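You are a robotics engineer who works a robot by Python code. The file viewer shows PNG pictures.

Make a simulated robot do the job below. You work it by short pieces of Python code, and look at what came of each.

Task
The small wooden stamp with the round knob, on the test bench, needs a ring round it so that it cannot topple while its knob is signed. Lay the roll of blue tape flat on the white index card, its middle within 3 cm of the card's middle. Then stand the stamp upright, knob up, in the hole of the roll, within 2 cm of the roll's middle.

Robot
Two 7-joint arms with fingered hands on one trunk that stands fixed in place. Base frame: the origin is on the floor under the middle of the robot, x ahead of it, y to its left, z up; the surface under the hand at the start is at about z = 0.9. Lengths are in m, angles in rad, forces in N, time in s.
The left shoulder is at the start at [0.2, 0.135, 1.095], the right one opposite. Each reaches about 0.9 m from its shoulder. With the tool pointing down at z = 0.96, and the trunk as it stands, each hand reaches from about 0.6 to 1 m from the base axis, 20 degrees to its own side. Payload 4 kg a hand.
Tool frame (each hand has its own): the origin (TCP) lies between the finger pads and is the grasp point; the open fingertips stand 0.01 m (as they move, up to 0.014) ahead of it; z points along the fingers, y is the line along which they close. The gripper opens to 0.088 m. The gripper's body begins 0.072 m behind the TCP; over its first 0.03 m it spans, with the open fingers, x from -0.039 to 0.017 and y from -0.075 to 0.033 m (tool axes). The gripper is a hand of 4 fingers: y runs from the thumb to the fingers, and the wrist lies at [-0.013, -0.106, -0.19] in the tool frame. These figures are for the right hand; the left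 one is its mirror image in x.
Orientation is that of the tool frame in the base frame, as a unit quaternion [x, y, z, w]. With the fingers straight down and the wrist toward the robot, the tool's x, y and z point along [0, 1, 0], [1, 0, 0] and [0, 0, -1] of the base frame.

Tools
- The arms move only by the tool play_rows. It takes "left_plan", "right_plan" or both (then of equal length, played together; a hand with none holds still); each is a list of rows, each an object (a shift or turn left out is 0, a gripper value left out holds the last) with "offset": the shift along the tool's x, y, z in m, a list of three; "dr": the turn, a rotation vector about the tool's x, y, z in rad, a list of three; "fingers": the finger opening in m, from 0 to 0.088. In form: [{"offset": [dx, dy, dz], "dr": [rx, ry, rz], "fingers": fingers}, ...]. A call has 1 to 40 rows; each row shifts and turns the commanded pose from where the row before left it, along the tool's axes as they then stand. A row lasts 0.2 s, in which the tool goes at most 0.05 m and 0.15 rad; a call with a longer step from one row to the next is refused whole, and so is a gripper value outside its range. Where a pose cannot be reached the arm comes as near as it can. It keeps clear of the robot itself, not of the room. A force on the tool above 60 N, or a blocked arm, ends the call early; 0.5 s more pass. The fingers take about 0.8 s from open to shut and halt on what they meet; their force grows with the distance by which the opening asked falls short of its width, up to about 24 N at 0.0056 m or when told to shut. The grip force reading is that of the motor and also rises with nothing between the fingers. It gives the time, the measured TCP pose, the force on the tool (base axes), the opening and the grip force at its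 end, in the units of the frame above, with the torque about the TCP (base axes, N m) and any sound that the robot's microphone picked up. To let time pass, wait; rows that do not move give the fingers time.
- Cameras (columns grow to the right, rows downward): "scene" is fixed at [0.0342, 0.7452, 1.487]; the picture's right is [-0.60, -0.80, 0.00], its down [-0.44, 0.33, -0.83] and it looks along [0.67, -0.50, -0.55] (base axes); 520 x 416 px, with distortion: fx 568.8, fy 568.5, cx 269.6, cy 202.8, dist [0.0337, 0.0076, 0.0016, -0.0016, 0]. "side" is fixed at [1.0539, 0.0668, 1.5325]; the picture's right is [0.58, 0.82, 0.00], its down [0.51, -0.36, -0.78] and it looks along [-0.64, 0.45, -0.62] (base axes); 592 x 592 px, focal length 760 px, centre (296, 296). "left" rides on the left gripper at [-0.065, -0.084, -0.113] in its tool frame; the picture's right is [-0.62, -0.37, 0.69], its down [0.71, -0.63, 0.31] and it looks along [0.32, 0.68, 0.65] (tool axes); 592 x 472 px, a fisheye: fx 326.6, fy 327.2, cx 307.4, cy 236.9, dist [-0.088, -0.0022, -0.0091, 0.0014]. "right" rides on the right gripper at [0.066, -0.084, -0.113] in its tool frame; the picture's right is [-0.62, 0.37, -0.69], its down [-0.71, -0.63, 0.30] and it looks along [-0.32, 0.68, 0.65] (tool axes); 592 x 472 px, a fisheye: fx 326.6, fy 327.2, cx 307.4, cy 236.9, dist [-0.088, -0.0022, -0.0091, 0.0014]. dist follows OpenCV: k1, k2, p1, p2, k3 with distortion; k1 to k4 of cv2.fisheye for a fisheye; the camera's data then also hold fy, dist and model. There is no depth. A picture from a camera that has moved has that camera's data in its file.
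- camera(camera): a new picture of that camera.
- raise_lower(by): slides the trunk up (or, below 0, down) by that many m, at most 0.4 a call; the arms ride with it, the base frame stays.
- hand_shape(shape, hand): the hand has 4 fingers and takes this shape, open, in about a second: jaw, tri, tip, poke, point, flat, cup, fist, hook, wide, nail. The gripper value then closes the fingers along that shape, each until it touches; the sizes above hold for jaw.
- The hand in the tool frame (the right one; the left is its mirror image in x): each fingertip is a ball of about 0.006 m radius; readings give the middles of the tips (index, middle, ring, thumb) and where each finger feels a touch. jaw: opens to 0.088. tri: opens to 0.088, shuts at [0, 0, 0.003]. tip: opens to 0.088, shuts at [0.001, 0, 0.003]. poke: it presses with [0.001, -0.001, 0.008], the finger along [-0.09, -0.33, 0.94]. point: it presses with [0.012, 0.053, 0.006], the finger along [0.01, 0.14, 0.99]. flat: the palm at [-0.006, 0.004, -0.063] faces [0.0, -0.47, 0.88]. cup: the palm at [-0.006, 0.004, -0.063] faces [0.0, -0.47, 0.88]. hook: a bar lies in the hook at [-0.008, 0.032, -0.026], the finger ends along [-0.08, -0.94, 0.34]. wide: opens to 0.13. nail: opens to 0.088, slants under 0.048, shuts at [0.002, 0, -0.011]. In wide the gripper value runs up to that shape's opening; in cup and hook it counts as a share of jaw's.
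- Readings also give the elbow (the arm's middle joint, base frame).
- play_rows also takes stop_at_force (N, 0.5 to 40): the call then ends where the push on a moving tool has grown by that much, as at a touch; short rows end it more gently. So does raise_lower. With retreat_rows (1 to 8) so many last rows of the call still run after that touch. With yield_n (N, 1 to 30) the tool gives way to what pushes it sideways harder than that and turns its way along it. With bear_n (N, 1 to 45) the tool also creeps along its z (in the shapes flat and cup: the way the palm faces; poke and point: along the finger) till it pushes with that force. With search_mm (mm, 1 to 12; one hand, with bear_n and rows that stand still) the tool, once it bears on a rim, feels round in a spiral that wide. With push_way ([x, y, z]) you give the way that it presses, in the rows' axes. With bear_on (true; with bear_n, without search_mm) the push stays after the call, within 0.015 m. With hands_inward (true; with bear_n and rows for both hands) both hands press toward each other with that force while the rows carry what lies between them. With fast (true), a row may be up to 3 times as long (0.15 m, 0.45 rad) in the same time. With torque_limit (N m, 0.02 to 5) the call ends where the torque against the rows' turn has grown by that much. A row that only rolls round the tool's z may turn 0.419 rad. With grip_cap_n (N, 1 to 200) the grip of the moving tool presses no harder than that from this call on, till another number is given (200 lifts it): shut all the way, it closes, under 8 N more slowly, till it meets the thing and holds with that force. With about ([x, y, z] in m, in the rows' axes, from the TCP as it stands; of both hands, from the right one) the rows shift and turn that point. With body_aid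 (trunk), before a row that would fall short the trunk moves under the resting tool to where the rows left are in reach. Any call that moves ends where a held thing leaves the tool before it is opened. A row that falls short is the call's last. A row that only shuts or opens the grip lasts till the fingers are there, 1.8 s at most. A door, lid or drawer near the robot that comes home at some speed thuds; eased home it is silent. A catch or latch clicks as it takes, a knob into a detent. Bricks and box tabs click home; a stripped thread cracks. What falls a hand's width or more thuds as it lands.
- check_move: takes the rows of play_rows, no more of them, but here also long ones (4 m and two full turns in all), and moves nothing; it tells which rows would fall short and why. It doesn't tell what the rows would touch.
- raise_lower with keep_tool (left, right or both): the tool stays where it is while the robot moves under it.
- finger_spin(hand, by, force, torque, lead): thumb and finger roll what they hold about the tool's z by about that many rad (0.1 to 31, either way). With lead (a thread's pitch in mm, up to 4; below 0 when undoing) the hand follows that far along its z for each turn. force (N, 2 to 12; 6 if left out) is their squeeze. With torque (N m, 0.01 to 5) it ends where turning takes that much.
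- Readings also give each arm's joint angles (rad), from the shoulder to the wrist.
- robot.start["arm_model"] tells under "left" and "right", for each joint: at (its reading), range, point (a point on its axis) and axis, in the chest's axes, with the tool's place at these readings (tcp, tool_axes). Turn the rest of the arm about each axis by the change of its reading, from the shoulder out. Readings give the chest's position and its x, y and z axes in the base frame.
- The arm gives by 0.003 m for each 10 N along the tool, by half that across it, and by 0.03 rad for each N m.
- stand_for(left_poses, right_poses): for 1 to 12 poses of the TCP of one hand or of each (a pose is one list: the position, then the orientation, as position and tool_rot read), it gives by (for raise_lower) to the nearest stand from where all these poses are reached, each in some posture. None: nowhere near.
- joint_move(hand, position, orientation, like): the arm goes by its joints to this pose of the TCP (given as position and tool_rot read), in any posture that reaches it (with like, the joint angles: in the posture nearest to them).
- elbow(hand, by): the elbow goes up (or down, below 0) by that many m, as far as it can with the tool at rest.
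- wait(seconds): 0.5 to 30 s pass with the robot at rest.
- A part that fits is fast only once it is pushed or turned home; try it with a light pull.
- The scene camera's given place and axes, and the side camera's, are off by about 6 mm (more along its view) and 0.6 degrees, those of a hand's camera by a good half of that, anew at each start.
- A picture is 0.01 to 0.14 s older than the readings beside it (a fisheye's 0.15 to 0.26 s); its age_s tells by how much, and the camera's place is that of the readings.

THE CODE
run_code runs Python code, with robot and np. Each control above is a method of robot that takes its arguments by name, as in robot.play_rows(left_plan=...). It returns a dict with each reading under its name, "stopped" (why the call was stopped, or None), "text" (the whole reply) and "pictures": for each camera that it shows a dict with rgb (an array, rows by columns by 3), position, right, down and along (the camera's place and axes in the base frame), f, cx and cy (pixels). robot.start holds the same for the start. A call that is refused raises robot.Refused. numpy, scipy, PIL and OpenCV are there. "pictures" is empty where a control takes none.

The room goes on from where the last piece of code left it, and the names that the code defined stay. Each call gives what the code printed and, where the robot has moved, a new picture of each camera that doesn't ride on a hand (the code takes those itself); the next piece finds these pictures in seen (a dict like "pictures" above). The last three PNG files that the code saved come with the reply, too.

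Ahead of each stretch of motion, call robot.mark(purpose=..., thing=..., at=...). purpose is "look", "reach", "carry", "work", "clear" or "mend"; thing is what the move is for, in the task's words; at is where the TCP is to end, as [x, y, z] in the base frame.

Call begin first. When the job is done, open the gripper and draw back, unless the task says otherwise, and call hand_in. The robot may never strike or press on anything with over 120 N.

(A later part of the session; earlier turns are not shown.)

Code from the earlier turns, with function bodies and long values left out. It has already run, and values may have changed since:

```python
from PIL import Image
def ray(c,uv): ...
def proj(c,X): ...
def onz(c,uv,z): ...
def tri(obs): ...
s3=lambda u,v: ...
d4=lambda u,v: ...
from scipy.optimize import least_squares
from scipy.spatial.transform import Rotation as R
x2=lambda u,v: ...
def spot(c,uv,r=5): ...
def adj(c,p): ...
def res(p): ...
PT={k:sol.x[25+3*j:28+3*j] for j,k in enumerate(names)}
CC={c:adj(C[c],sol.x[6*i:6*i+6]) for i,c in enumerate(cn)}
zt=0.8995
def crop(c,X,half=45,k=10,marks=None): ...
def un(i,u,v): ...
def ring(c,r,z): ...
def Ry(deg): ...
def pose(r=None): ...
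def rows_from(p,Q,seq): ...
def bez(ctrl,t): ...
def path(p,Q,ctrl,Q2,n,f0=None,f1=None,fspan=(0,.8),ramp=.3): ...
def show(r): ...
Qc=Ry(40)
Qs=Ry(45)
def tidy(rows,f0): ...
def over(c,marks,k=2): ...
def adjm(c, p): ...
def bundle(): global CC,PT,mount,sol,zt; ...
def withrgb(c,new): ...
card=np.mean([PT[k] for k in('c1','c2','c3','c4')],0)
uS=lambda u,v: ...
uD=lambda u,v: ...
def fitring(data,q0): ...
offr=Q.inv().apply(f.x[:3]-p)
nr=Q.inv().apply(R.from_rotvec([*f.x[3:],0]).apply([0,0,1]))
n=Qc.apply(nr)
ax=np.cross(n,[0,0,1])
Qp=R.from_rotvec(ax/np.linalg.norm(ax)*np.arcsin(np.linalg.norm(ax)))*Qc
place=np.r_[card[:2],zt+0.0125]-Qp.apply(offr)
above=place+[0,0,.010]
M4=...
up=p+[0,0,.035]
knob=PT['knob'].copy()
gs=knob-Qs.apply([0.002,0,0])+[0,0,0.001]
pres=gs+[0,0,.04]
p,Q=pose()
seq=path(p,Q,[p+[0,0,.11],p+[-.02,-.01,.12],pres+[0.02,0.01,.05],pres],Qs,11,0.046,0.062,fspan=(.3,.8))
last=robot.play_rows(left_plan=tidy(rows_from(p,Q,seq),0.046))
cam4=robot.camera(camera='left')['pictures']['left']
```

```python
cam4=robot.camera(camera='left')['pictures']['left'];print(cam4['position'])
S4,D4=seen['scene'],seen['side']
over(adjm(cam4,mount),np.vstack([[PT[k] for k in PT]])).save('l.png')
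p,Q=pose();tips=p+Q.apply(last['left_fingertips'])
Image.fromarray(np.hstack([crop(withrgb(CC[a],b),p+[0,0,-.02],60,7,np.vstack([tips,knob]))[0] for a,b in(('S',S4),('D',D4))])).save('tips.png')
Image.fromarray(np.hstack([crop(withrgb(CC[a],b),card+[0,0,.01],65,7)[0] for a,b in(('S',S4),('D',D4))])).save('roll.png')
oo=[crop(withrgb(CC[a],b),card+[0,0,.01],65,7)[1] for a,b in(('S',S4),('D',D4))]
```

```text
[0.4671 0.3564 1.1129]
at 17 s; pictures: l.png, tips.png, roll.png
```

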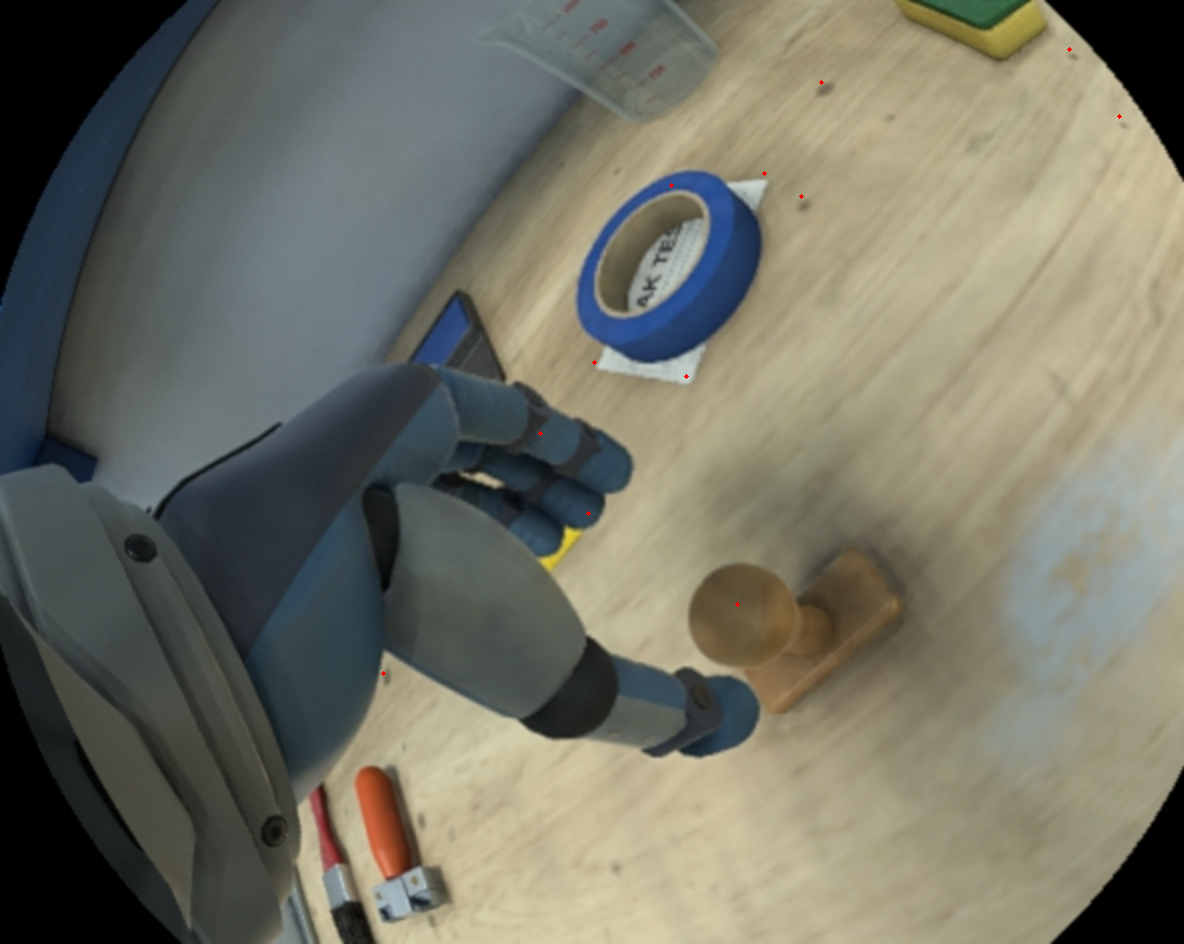

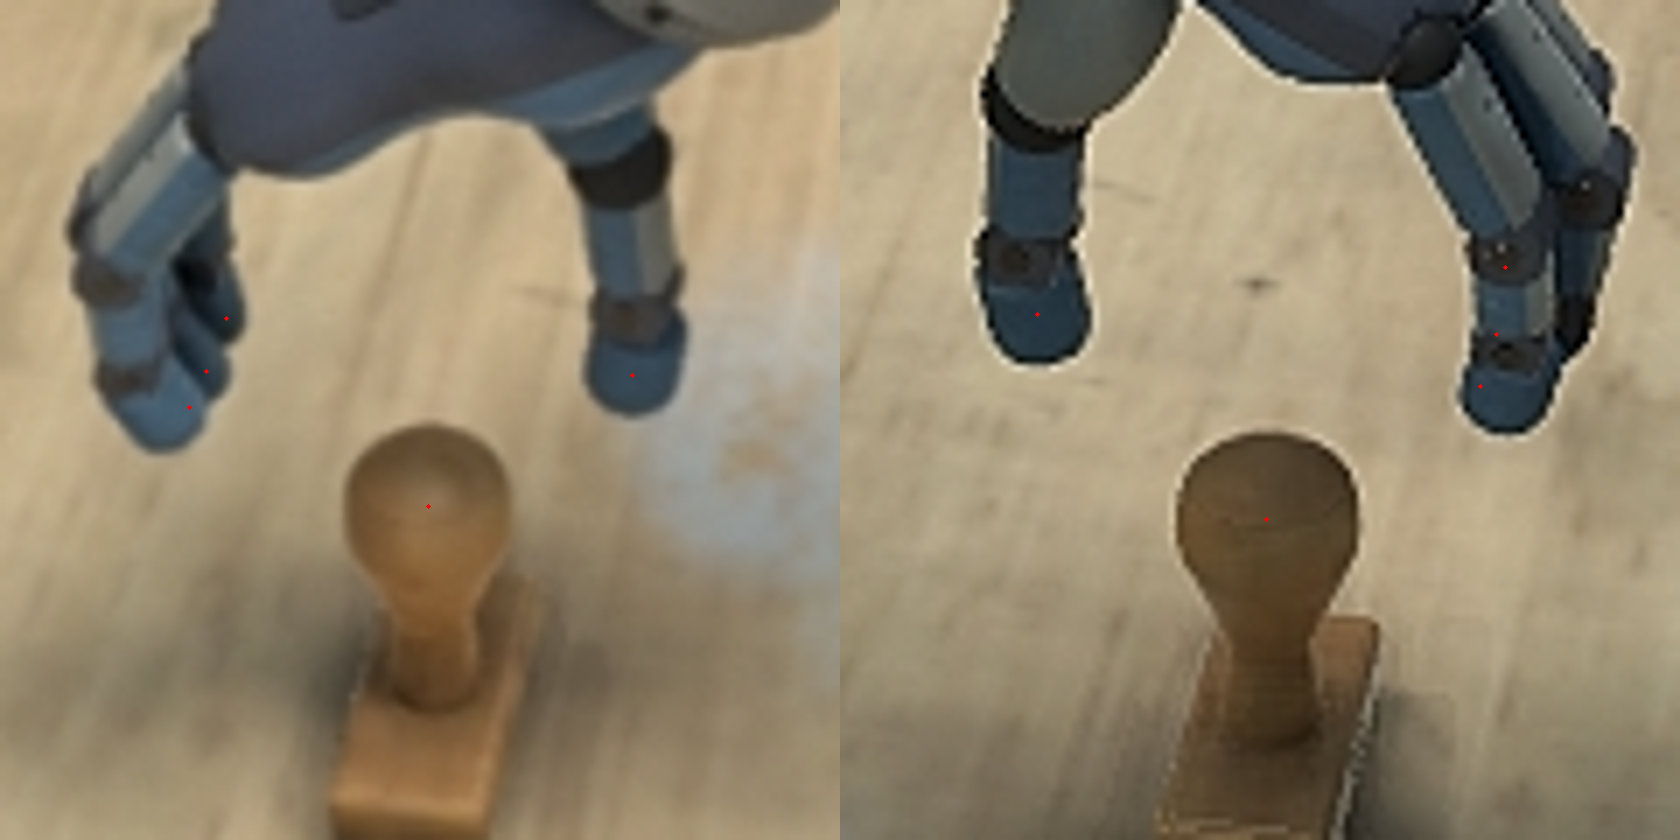

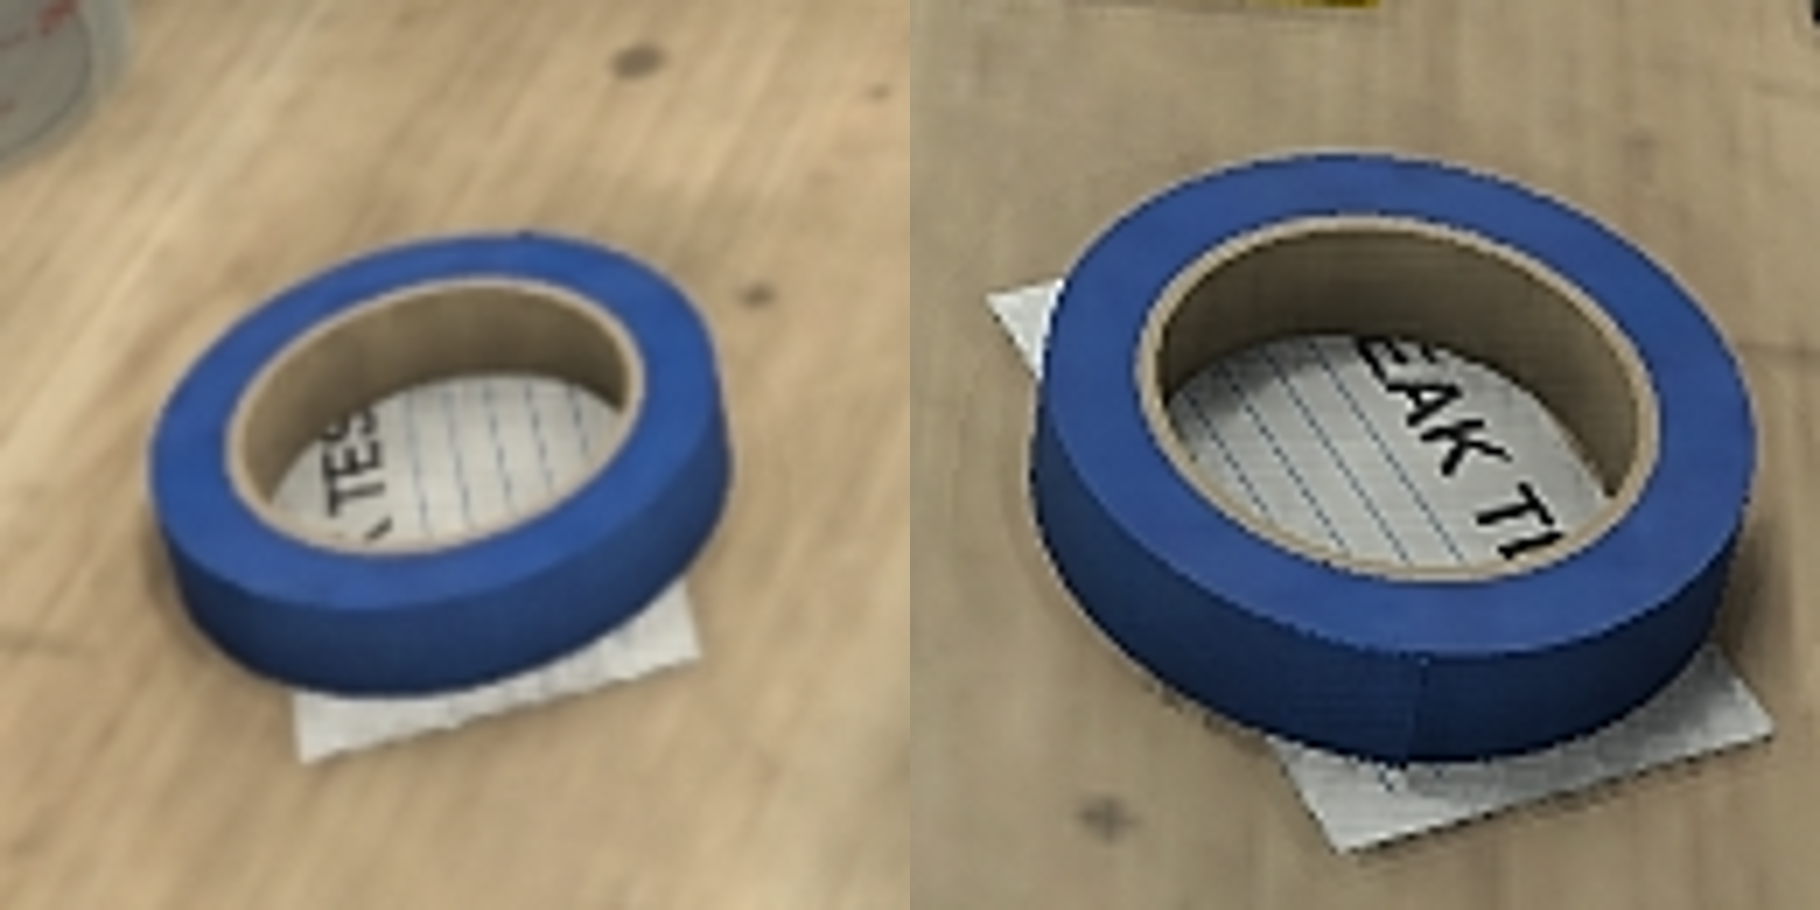

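```python
def pnp(c,o):
    c=adjm(c,mount)
    def f(q):
        k=adj(c,q);return np.r_[np.concatenate([(proj(k,PT[n])[0]-uv)/.5 for n,uv in o.items()]),q[:3]/.003,q[3:]/.01]
    s=least_squares(f,np.zeros(6),loss='soft_l1');return adj(c,s.x),s
o4={'c1':x2(690,383),'c2':x2(598,368),'c4':x2(768,180),'kn1':spot(cam4,x2(824,89)),'kn2':spot(cam4,x2(804,205)),'kn6':x2(1073,56),'kn7':x2(1124,125),'kn9':x2(387,678),'knob':x2(742,615)}
L4,s=pnp(cam4,o4);print(s.x,np.round(s.fun,1))
p,Q=pose();c0=adjm(cam4,mount);dR=R.from_rotvec(s.x[3:])
ptrue=L4['position']+dR.apply(p-c0['position']);print('tcp err',ptrue-p,'tool axes',Q.inv().apply(ptrue-p))
print('knob in tool',(dR*Q).inv().apply(knob-ptrue))
Sc,Dc=withrgb(CC['S'],S4),withrgb(CC['D'],D4)
o=[crop(c,p+[0,0,-.02],60,7)[1] for c in(Sc,Dc)]
u7=lambda i,u,v,o,w:((u-w*i+.5)/7-.5+o[i][0],(v+.5)/7-.5+o[i][1])
for nm,a,b,c in(('thumb',(633,370),(1037,316),(718,716)),('index',(208,312),(1507,392),(604,463))):
    X,e=tri([(Sc,u7(0,*a,o,840)),(Dc,u7(1,*b,o,840)),(L4,x2(*c))]);print(nm,Q.inv().apply(X-p),np.array(e))
print('knob',Q.inv().apply(knob-p))
uS=lambda u,v:u7(0,u,v,oo,910);uD=lambda u,v:u7(1,u,v,oo,910)
data=[(Dc,[uD(*a) for a in[(1350,153),(1160,194),(1044,350),(1100,510),(1250,614),(1450,657),(1650,611),(1757,440),(1690,292),(1520,186)]],.0555,.012),
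(Dc,[uD(*a) for a in[(1360,227),(1220,273),(1157,375),(1230,494),(1430,567),(1590,520),(1641,420),(1550,285)]],.038,.012),
(Dc,[uD(*a) for a in[(1440,764),(1250,727),(1090,612),(1600,730),(1700,650)]],.0555,-.012),
(Sc,[uS(*a) for a in[(148,470),(270,290),(500,233),(660,278),(350,609),(560,553)]],.0555,.012),
(Sc,[uS(*a) for a in[(490,288),(330,336),(243,450),(380,544),(560,480),(627,380)]],.038,.012),
(Sc,[uS(*a) for a in[(390,696),(250,668),(600,638)]],.0555,-.012)]
f=fitring(data,np.r_[card[:2],.911,0,0]);print(f.x,np.degrees(f.x[3:]),f.fun.std());hole=f.x[:3].copy();print('from card',hole-card)
```

```text
[ 0.0024  0.0002  0.0033  0.0002 -0.0016 -0.    ] [ 0.4  1.5 -0.   0.7 -0.1  0.6  0.3 -0.5  0.8 -1.2 -0.   0.1 -1.5 -0.5
 -0.8 -1.1 -0.   0.   0.8  0.1  1.1  0.  -0.2 -0. ]
tcp err [0.0026 0.0002 0.0033] tool axes [-0.0017  0.002  -0.0033]
knob in tool [ 0.0015 -0.0021  0.0436]
thumb [ 0.0002 -0.0377  0.0015] [0.0007 0.0008 0.0013]
index [-0.0063  0.0416  0.0018] [0.0018 0.001  0.0024]
knob [-0.0003 -0.      0.0403]
[ 0.6651  0.5702  0.9126  0.0077 -0.0008] [ 0.4394 -0.0459] 0.0008875202071393316
from card [0.0005 0.0025 0.0129]
at 17 s; pictures: none, as the robot has not moved
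```

```python
p,Q=pose()
gs=p+Q.apply([-0.0007,-0.0018,0.0405])
robot.mark(purpose='reach',thing='wooden stamp',at=[float(v) for v in gs])
seq=path(p,Q,[gs],Q,5,0.062,0.048,fspan=(0.1,.9))
rows=tidy(rows_from(p,Q,seq),0.062)+[{'offset':[0,0,0]},{'fingers':0.0}]
last=robot.play_rows(left_plan=rows,grip_cap_n=9);print(gs);show(last)
cam5=robot.camera(camera='left')['pictures']['left']
over(adjm(cam5,mount),[knob]).save('l.png')
ns={k:robot.camera(camera=k)['pictures'][k] for k in('scene','side')}
Image.fromarray(np.hstack([crop(withrgb(CC[a],ns[b]),knob-[0,0,.015],55,7,[knob])[0] for a,b in(('S','scene'),('D','side'))])).save('tips.png')
```

```text
[0.4793 0.4592 0.9594]
None
time: 19.6
left_position: [0.4797, 0.4593, 0.9622]
left_tool_rot: [0.382, 0.924, -0.001, -0.003]
left_ft_force: [0.2, 0.1, -0.9]
left_mean force: [-0.23, 0.07, 0.08]
left_wrist_torque: [0.03, 0.01, 0.03]
left_width: 0.0234
left_gripper_force: 8.1
left_shape: jaw
left_fingertips: [[-0.0054, 0.0176, 0.0044], [0.0088, 0.0187, 0.0035], [0.0236, 0.0122, 0.0], [0.0001, -0.0201, 0.0023]]
left_touch: [[-0.0037, 0.0143, 0.0025], [0.008, 0.0146, 0.0017], -, [0.0006, -0.0155, 0.0022]]
left_joint angles: [1.131, 0.335, 0.236, 2.365, -0.044, -0.187, -0.101]
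left_elbow: [0.2731, 0.2687, 1.4246]
left joints allow a turn about the tool's z of: [4.014, -0.524]
trunk travel left (down, up): [-0.55, 0.22]
chest position: [0.2019, 0.0014, 1.0935]
chest axes: [[1.0, 0.0, -0.0012], [0.0, 1.0, -0.0004], [0.0012, 0.0004, 1.0]]
at 20 s; pictures: scene, side, l.png, tips.png
```

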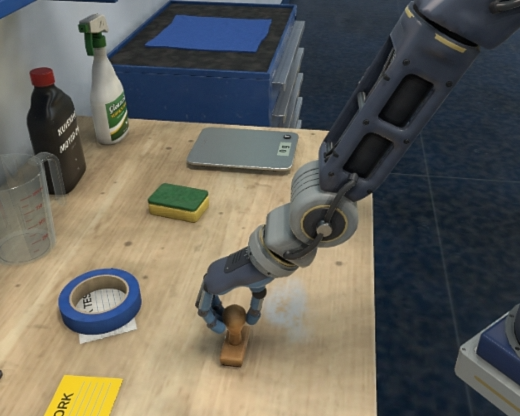

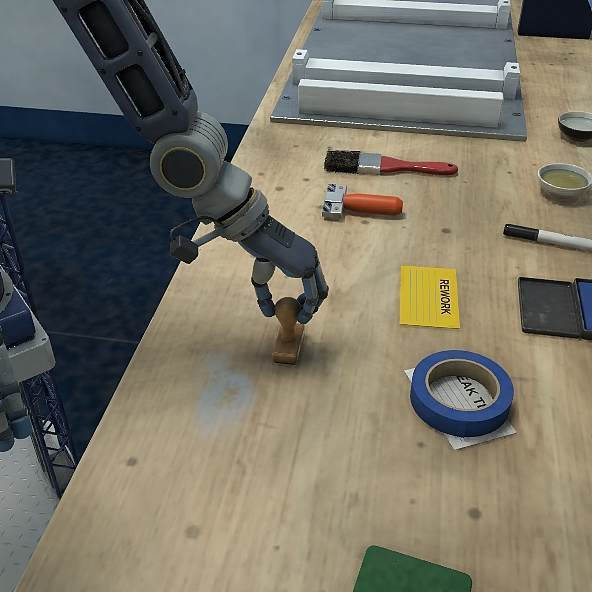

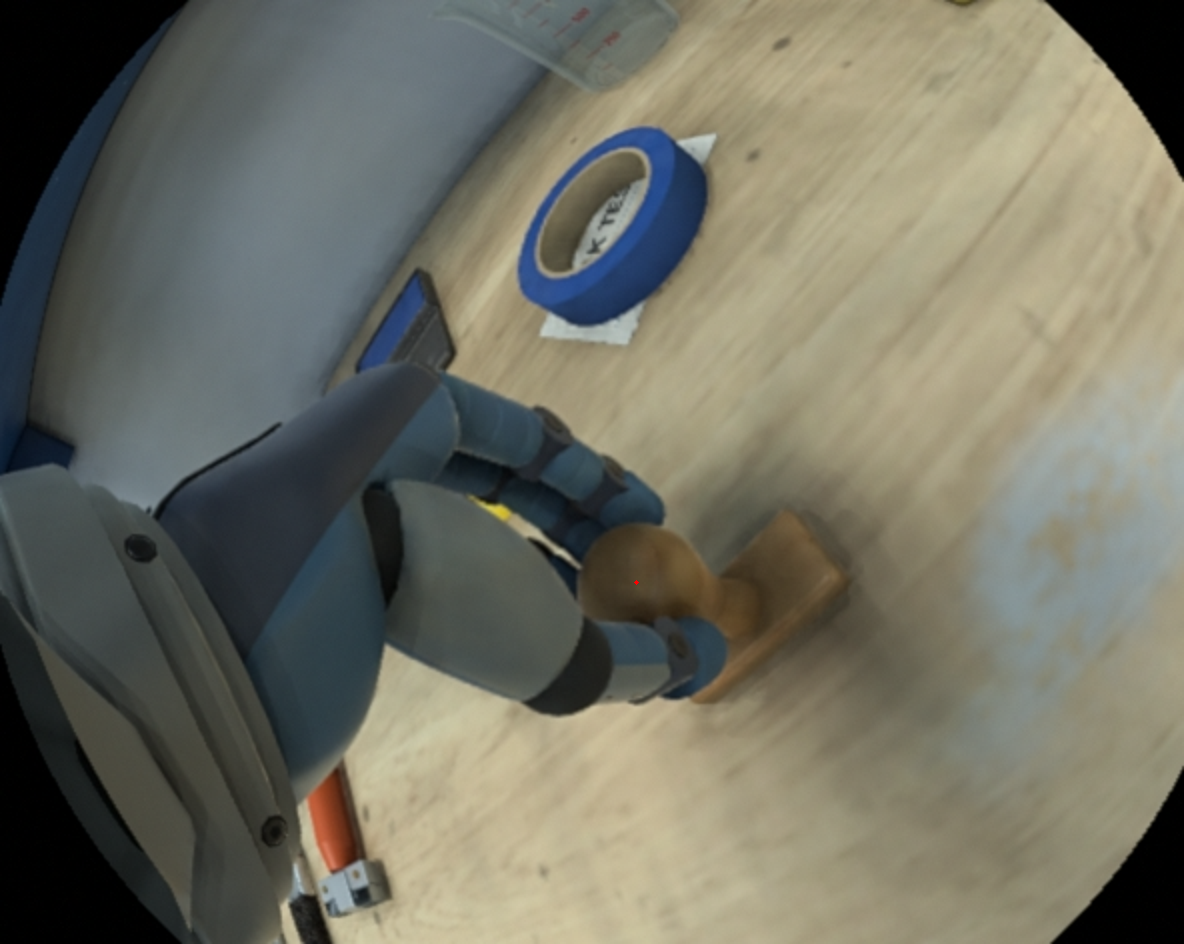

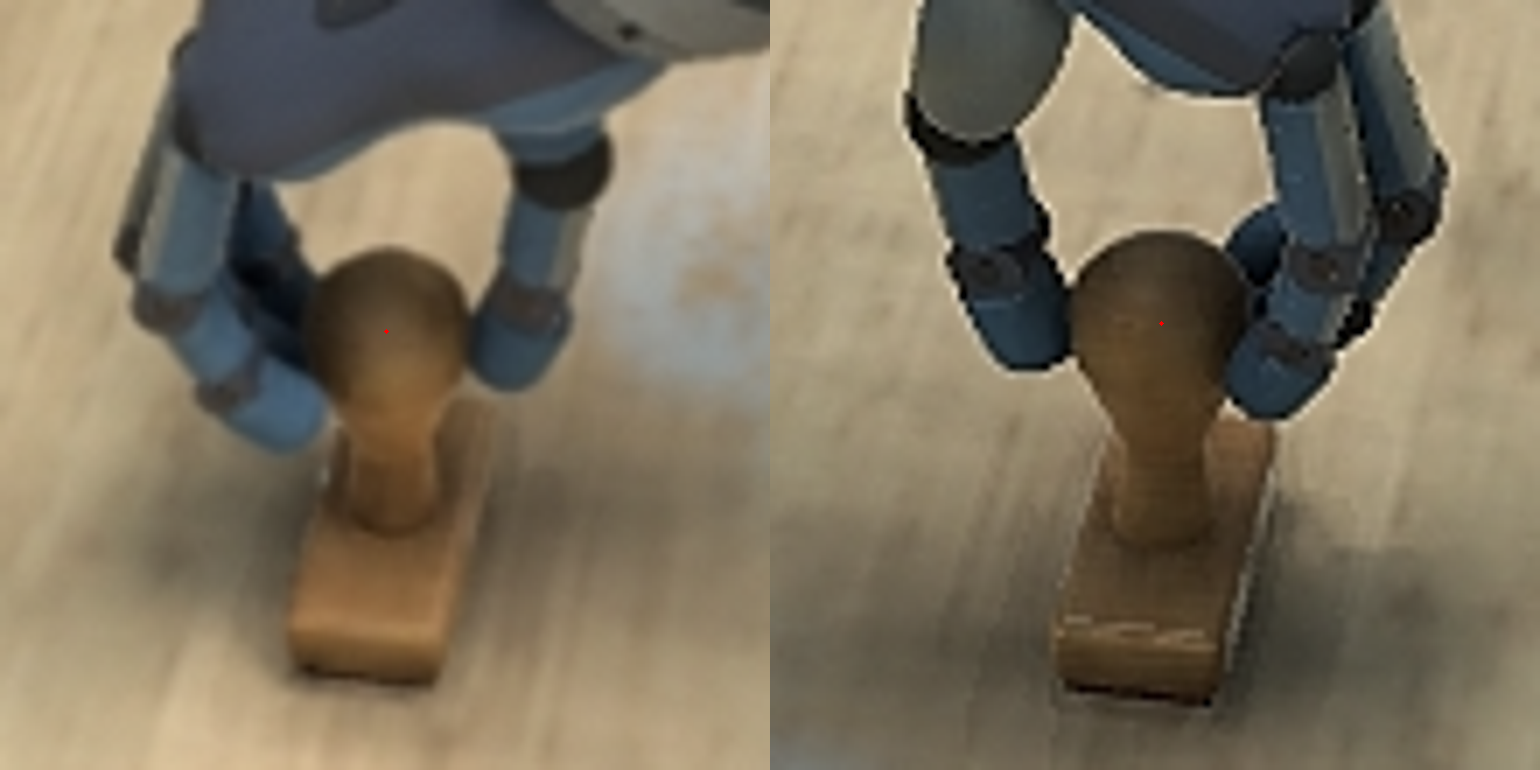

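```python
p,Q=pose();pgs=p.copy();Qgs=Q
tgt=np.r_[hole[:2]+(pgs-knob)[:2],pgs[2]+0.0005]
hov=tgt+[0,0,.036]
robot.mark(purpose='carry',thing='wooden stamp',at=[float(v) for v in tgt])
seq=path(p,Q,[p+[0,0,.08],p+[.05,.03,.075],hov+[-.02,-.012,.04],hov],Q,12)
for s in seq:print(s[0])
last=robot.play_rows(left_plan=rows_from(p,Q,seq));show(last)
cam6=robot.camera(camera='left')['pictures']['left']
ns={k:robot.camera(camera=k)['pictures'][k] for k in('scene','side')}
Image.fromarray(cam6['rgb']).resize((1184,944),Image.BICUBIC).save('l.png')
cr=[crop(withrgb(CC[a],ns[b]),hole+[0,0,.04],65,7) for a,b in(('S','scene'),('D','side'))];oo=[c[1] for c in cr]
Image.fromarray(np.hstack([c[0] for c in cr])).save('tips.png')
```

```text
[0.4798 0.4594 0.9683]
[0.4817 0.4605 0.9852]
[0.491  0.466  1.0073]
[0.5107 0.4777 1.023 ]
[0.534  0.4915 1.0298]
[0.558  0.5058 1.032 ]
[0.5821 0.52   1.0313]
[0.6061 0.5342 1.0282]
[0.6297 0.5481 1.0224]
[0.6497 0.5599 1.0136]
[0.6615 0.5669 1.0036]
[0.6646 0.5687 0.9987]
None
time: 22.5
left_position: [0.6655, 0.5669, 0.9984]
left_tool_rot: [0.382, 0.924, -0.001, -0.003]
left_ft_force: [1.2, 0.9, -0.3]
left_wrist_torque: [0.03, -0.03, 0.01]
left_width: 0.0194
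left_gripper_force: 8.8
left_shape: jaw
left_fingertips: [[-0.0052, 0.0132, 0.0029], [0.0093, 0.0147, 0.0032], [0.0227, 0.0101, 0.0], [0.0005, -0.0172, 0.0016]]
left_touch: [[-0.0024, 0.0094, 0.0012], [0.0083, 0.012, 0.0007], -, [0.0008, -0.0133, 0.0]]
left_joint angles: [0.77, 0.667, 0.005, 1.559, -0.063, 0.274, 0.075]
left_elbow: [0.38, 0.3109, 1.3563]
left joints allow a turn about the tool's z of: [1.745, -0.698]
trunk travel left (down, up): [-0.55, 0.22]
chest position: [0.2021, 0.0014, 1.0935]
chest axes: [[1.0, 0.0, -0.0014], [0.0, 1.0, -0.0005], [0.0014, 0.0005, 1.0]]
at 22 s; pictures: scene, side, l.png, tips.png
```

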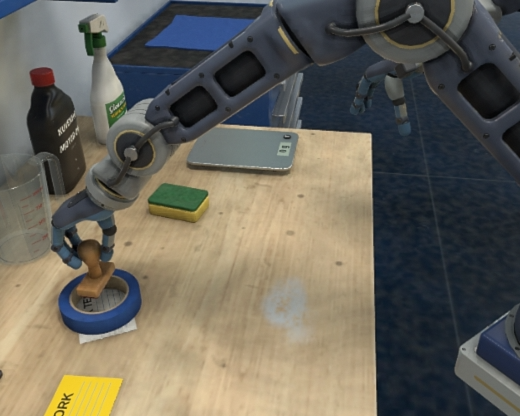

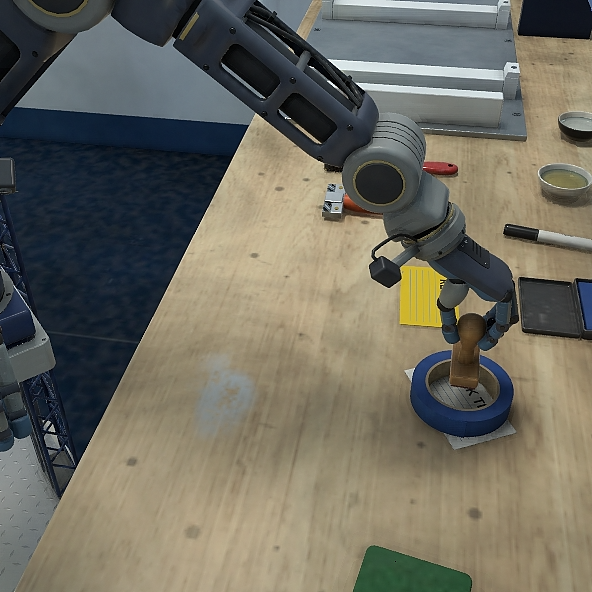

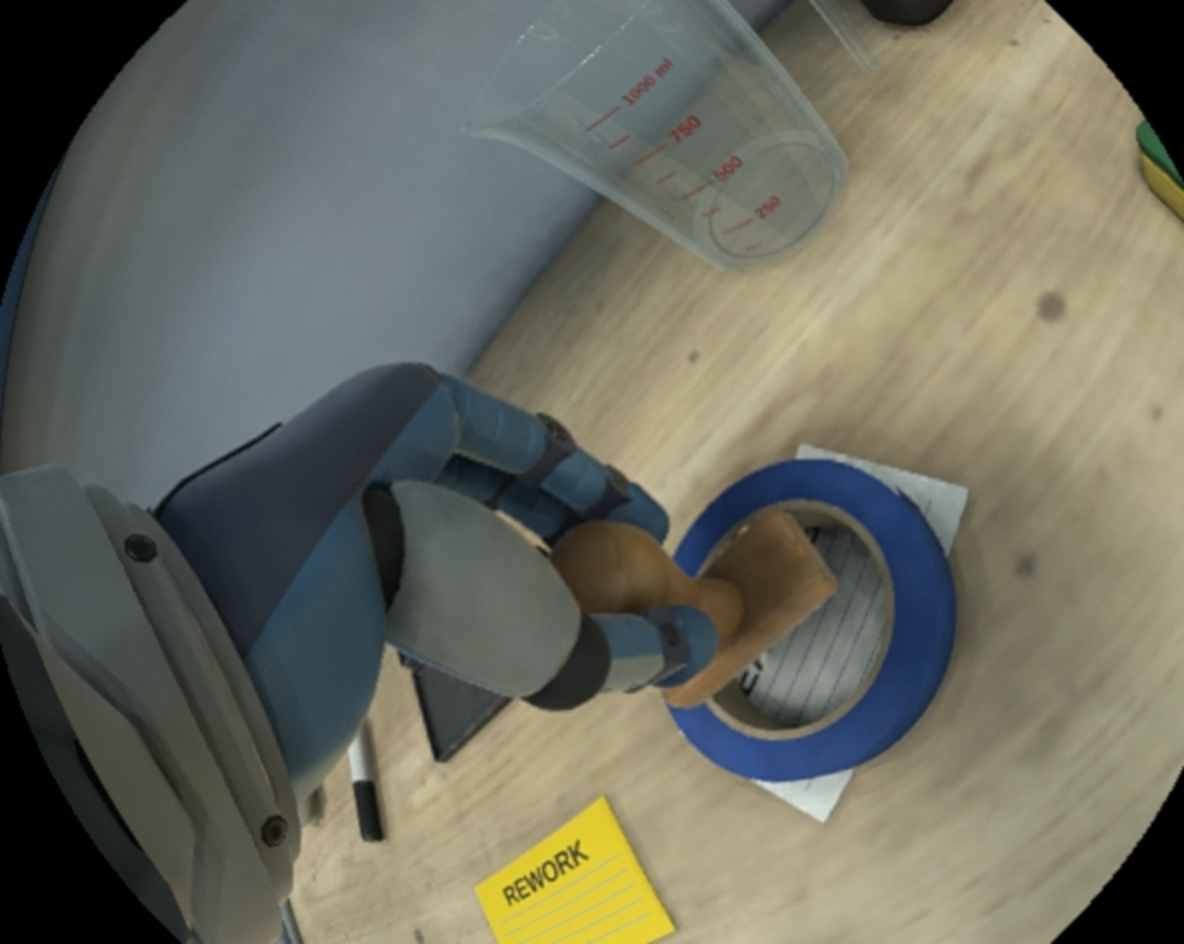

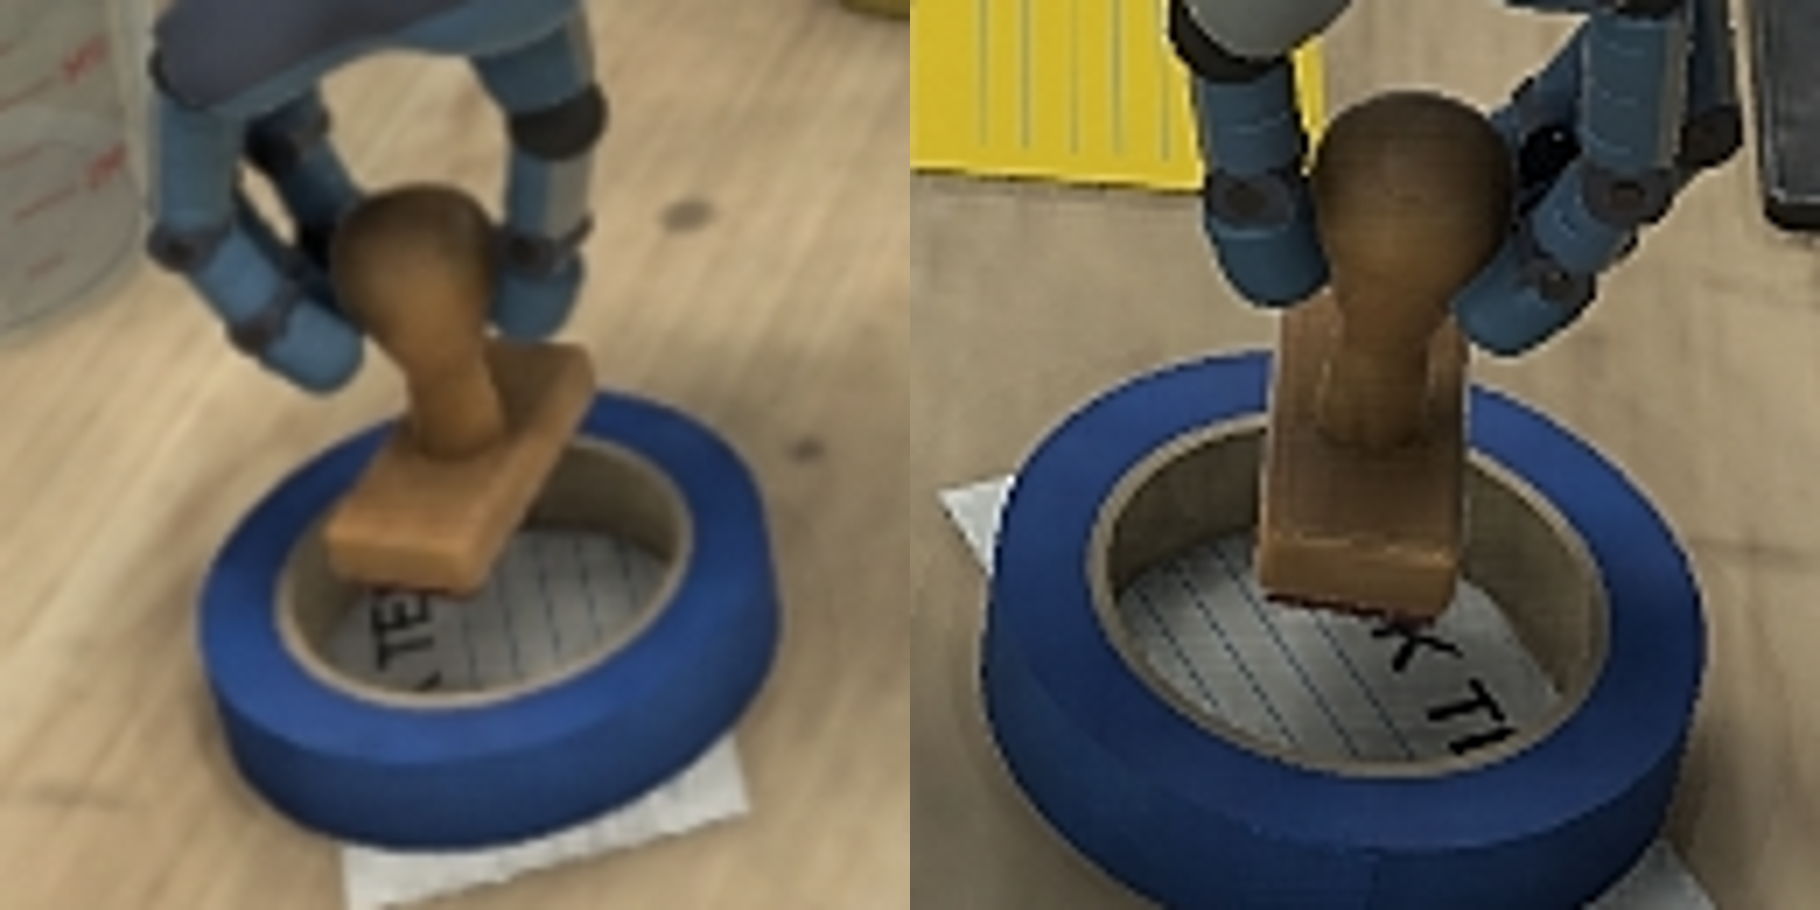

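```python
o6={'c1':x2(826,823),'c3':x2(800,445),'c4':x2(969,488),'y1':x2(677,930),'y2':x2(605,796),'kn1':spot(cam6,x2(1051,306),8),'kn2':spot(cam6,x2(1025,566),7)}
L6,s=pnp(cam6,o6);print(s.x,np.round(s.fun,1))
Sc,Dc=withrgb(CC['S'],ns['scene']),withrgb(CC['D'],ns['side'])
uS=lambda u,v:u7(0,u,v,oo,910);uD=lambda u,v:u7(1,u,v,oo,910)
a_,b_,ht,hb,hk=.0305,.0148,.0152,.004,.0607
mod={'A':[-a_,b_,ht],'B':[a_,b_,ht],'C':[a_,-b_,ht],'D':[-a_,-b_,ht],'Bb':[a_,b_,hb],'Cb':[a_,-b_,hb],'Ab':[-a_,b_,hb],'Db':[-a_,-b_,hb],'K':[0,0,hk]}
def fitstamp(ob,q0):
    def f(q):
        Qm=R.from_rotvec([q[3],q[4],0])*R.from_rotvec([0,0,q[5]])
        return np.concatenate([proj(c,q[:3]+Qm.apply(mod[k]))[0]-uv for c,k,uv in ob])
    s=least_squares(f,q0,loss='soft_l1');print(s.x[:3],np.degrees(s.x[3:]),np.round(s.fun,1));return s.x
S0,D0,L00=CC['S'],CC['D'],CC['L']
ob0=[(S0,'A',un(0,445,280)),(S0,'B',un(0,388,545)),(S0,'C',un(0,207,533)),(S0,'K',un(0,321,192)),(S0,'Bb',un(0,380,596)),(S0,'Cb',un(0,213,583)),
(D0,'A',un(1,843,530)),(D0,'D',un(1,1035,542)),(D0,'K',un(1,969,175)),(D0,'Ab',un(1,845,585)),(D0,'Db',un(1,1030,600))]
q0=fitstamp(ob0,[.48,.46,.899,0,0,np.radians(137)])
ob=[(Sc,'A',uS(595,350)),(Sc,'B',uS(467,557)),(Sc,'C',uS(325,533)),(Sc,'K',uS(413,265)),(Sc,'Bb',uS(472,595)),(Sc,'Cb',uS(332,575)),
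(Dc,'A',uD(1260,538)),(Dc,'D',uD(1456,556)),(Dc,'K',uD(1413,183)),(Dc,'Ab',uD(1260,592)),(Dc,'Db',uD(1448,620))]
q1=fitstamp(ob,[*hole[:2],.94,0,0,np.radians(137)])
q2=fitstamp(ob+[(L6,'A',x2(832,585)),(L6,'D',x2(773,502)),(L6,'B',x2(668,706))],q1)
print('hole',hole)
Qm=R.from_rotvec([q2[3],q2[4],0])*R.from_rotvec([0,0,q2[5]]);Mm=q2[:3]+Qm.apply(list(mod.values()))
MM=np.vstack([Mm,ring(hole,.038,hole[2]+.012)])
over(L6,MM).save('l.png')
Image.fromarray(np.hstack([crop(c,hole+[0,0,.04],65,7,MM)[0] for c in(Sc,Dc)])).save('tips.png')
```

```text
[ 0.0001  0.0005  0.0014 -0.0039  0.0055 -0.0006] [-1.  -0.5  1.2  1.  -1.   2.4  0.1 -1.1 -0.5  1.6  0.3 -1.   1.4 -1.2
  0.   0.2  0.5 -0.4  0.6 -0.1]
[0.4782 0.4622 0.8994] [  1.2996   1.9093 136.3184] [ 0.  -0.   0.1  0.2 -0.2 -0.2 -0.   0.1  1.3  0.1 -0.5 -0.2 -0.3 -0.3
  0.3  0.8 -0.2 -0.1 -0.3 -0.5  0.9  0.2]
[0.6638 0.5696 0.9446] [ -2.1338  -2.2936 131.8719] [-0.1 -0.7 -0.4 -0.2 -0.6  0.3  0.8  0.1  0.4  0.2  0.1  0.2  0.2 -0.8
  0.7  1.  -0.4  0.8 -1.  -0.5  0.3 -0.2]
[0.6642 0.5696 0.9446] [ -1.7804  -2.1835 130.9742] [ 0.1 -0.6 -0.9 -0.4 -0.9 -0.2  0.9 -0.2 -0.1  0.  -0.3 -0.3 -0.  -0.6
  0.4  1.4 -0.3  1.2 -1.2 -0.4  0.1  0.1 -4.1 -0.4 -0.   0.8  2.1  0.4]
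hole [0.6651 0.5702 0.9126]
at 22 s; pictures: l.png, tips.png
```

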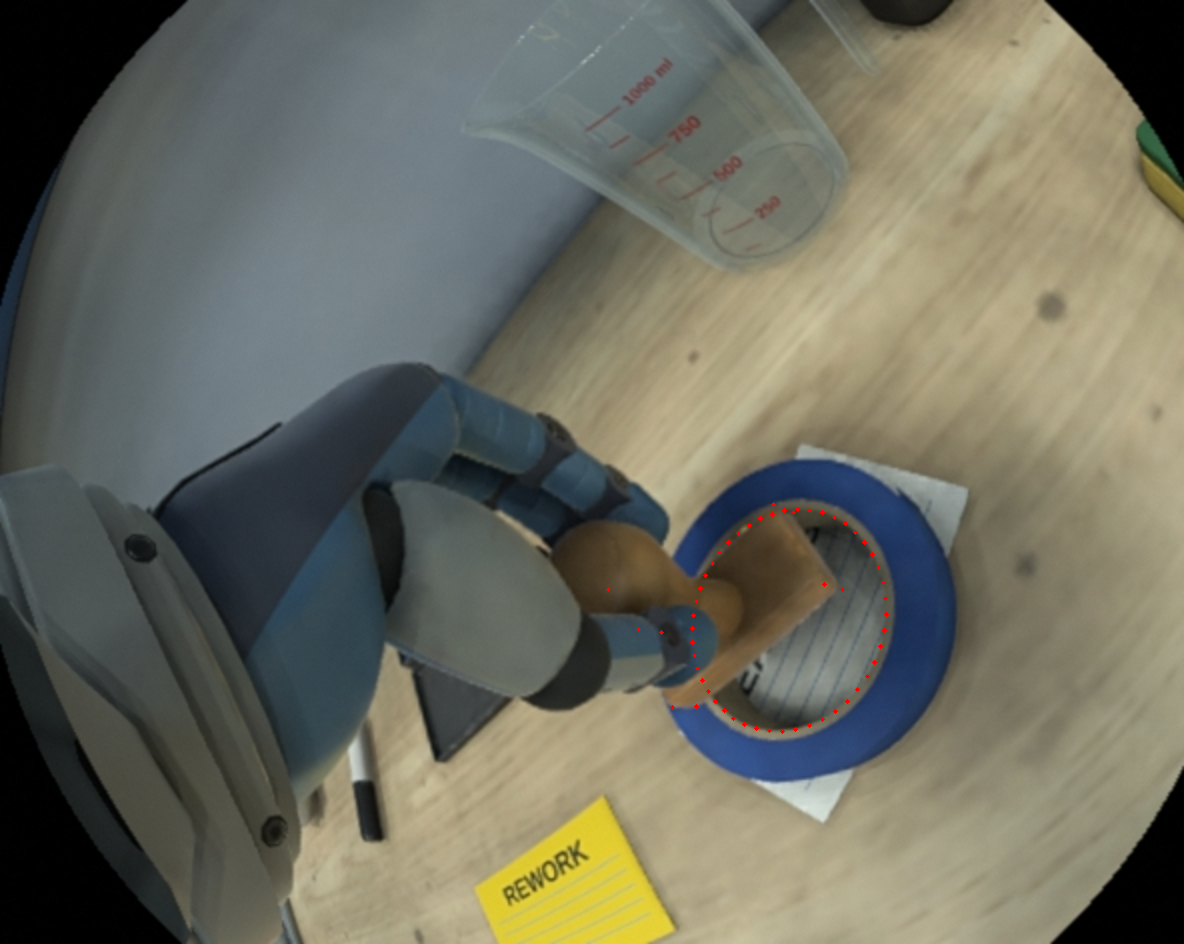

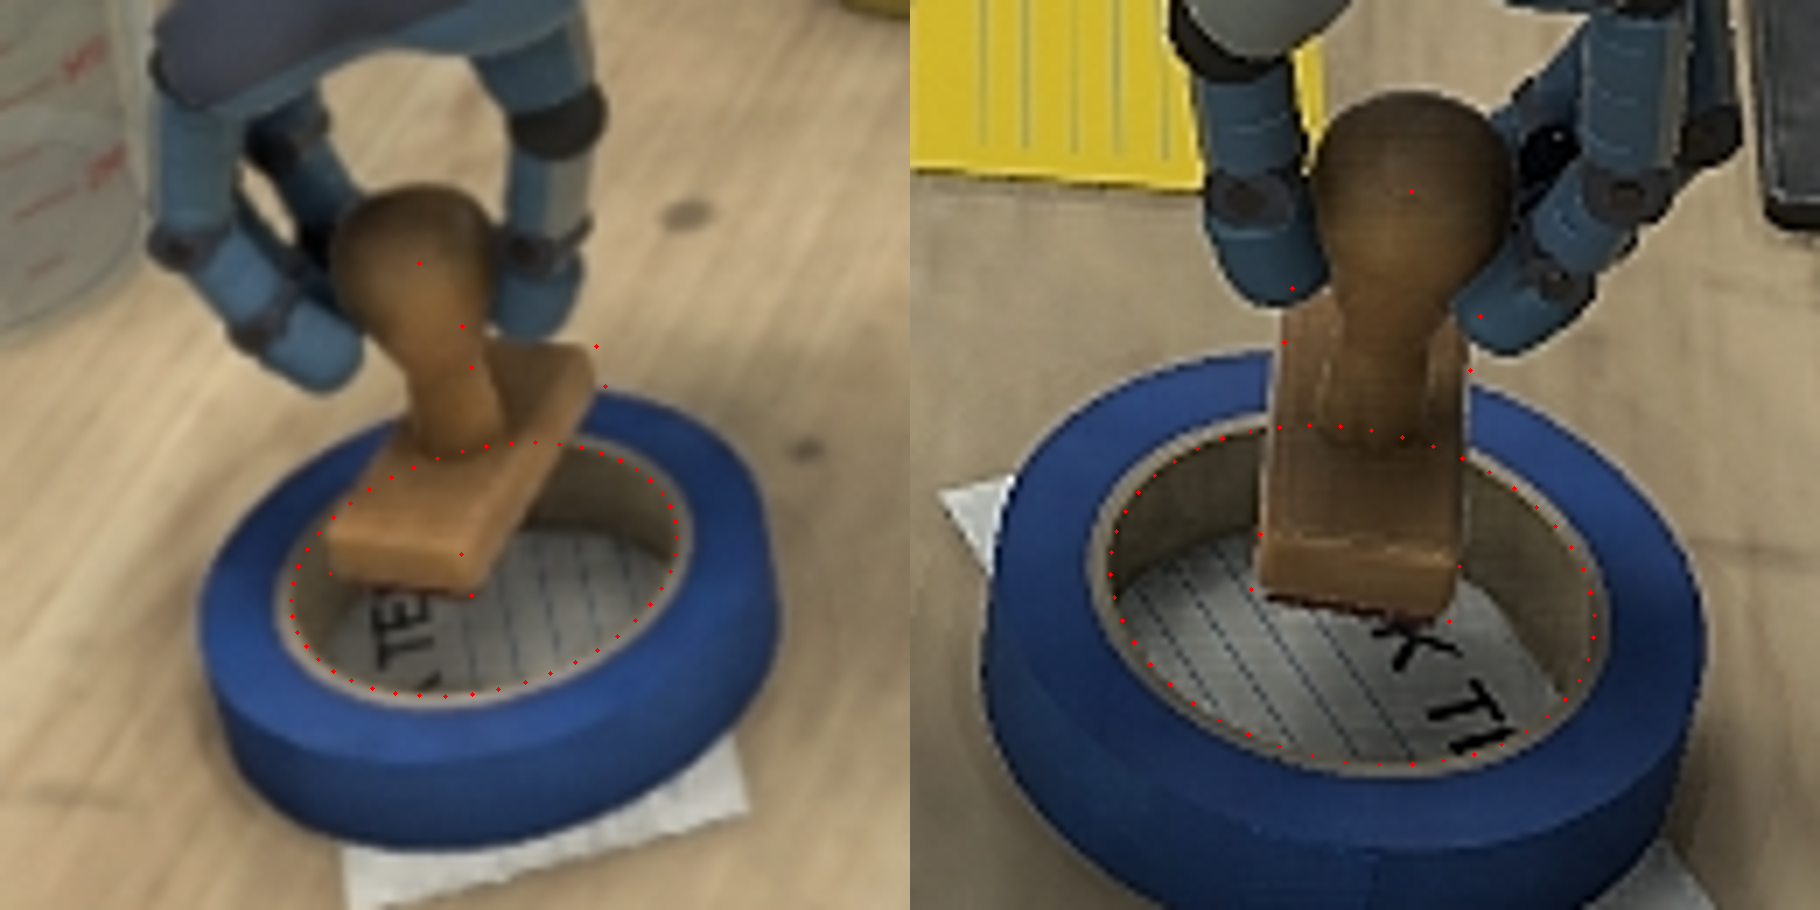

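```python
p,Q=pose()
base=np.array([0.6646,0.5692,0.9446]);dRv=np.radians([2.4,2.6,0])
goal=np.r_[hole[:2],0.8997-0.003]
seq=[]
for dz,u in((.004,.2),(.010,.6),(.016,1),(.024,1),(.032,1),(.039,1),(.0435,1),(.046,1),(.048,1)):
    dR=R.from_rotvec(dRv*u);b=np.r_[base[:2]+(goal[:2]-base[:2])*u,base[2]-dz]
    seq.append((b+dR.apply(p-base),dR*Q,None))
robot.mark(purpose='carry',thing='wooden stamp',at=[float(v) for v in seq[-2][0]])
last=robot.play_rows(left_plan=rows_from(p,Q,seq),stop_at_force=2.5);print(seq[-1][0]);show(last)
cam7=robot.camera(camera='left')['pictures']['left']
ns={k:robot.camera(camera=k)['pictures'][k] for k in('scene','side')}
Image.fromarray(cam7['rgb']).resize((1184,944),Image.BICUBIC).save('l.png')
Qm=R.from_rotvec([0,0,q2[5]]);Mm=np.r_[hole[:2],.8997]+Qm.apply(list(mod.values()))
cr=[crop(withrgb(CC[a],ns[b]),hole+[0,0,.02],65,7,np.vstack([Mm,ring(hole,.038,hole[2]+.012)])) for a,b in(('S','scene'),('D','side'))];oo=[c[1] for c in cr]
Image.fromarray(np.hstack([c[0] for c in cr])).save('tips.png')
```

```text
[0.6685 0.5656 0.9502]
stopped in row 9 (left hand): the force on the tool changed by as much as was asked; the commanded pose now lies on the row's line, as far along as the tool got
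time: 25.4
left_position: [0.6675, 0.5668, 0.9533]
left_tool_rot: [0.383, 0.923, 0.009, -0.028]
left_ft_force: [-0.5, -0.6, -0.6]
left_wrist_torque: [0.03, -0.01, -0.01]
left_width: 0.0176
left_gripper_force: 8.3
left_shape: jaw
left_fingertips: [[-0.0052, 0.0111, 0.0021], [0.009, 0.014, 0.0034], [0.023, 0.0086, -0.0002], [-0.001, -0.0142, 0.0027]]
left_touch: [[-0.0018, 0.008, 0.0013], [0.0091, 0.0113, 0.0022], -, [0.0009, -0.012, 0.0008]]
left_joint angles: [0.675, 0.744, -0.098, 1.578, -0.093, 0.185, 0.126]
left_elbow: [0.4111, 0.3077, 1.3338]
left joints allow a turn about the tool's z of: [1.745, -0.349]
trunk travel left (down, up): [-0.55, 0.22]
chest position: [0.2021, 0.0015, 1.0934]
chest axes: [[1.0, 0.0, -0.0014], [0.0, 1.0, -0.0005], [0.0014, 0.0005, 1.0]]
stopped in row 9 (left hand): the force on the tool changed by as much as was asked; the commanded pose now lies on the row's line, as far along as the tool got
at 25 s; pictures: scene, side, l.png, tips.png
```

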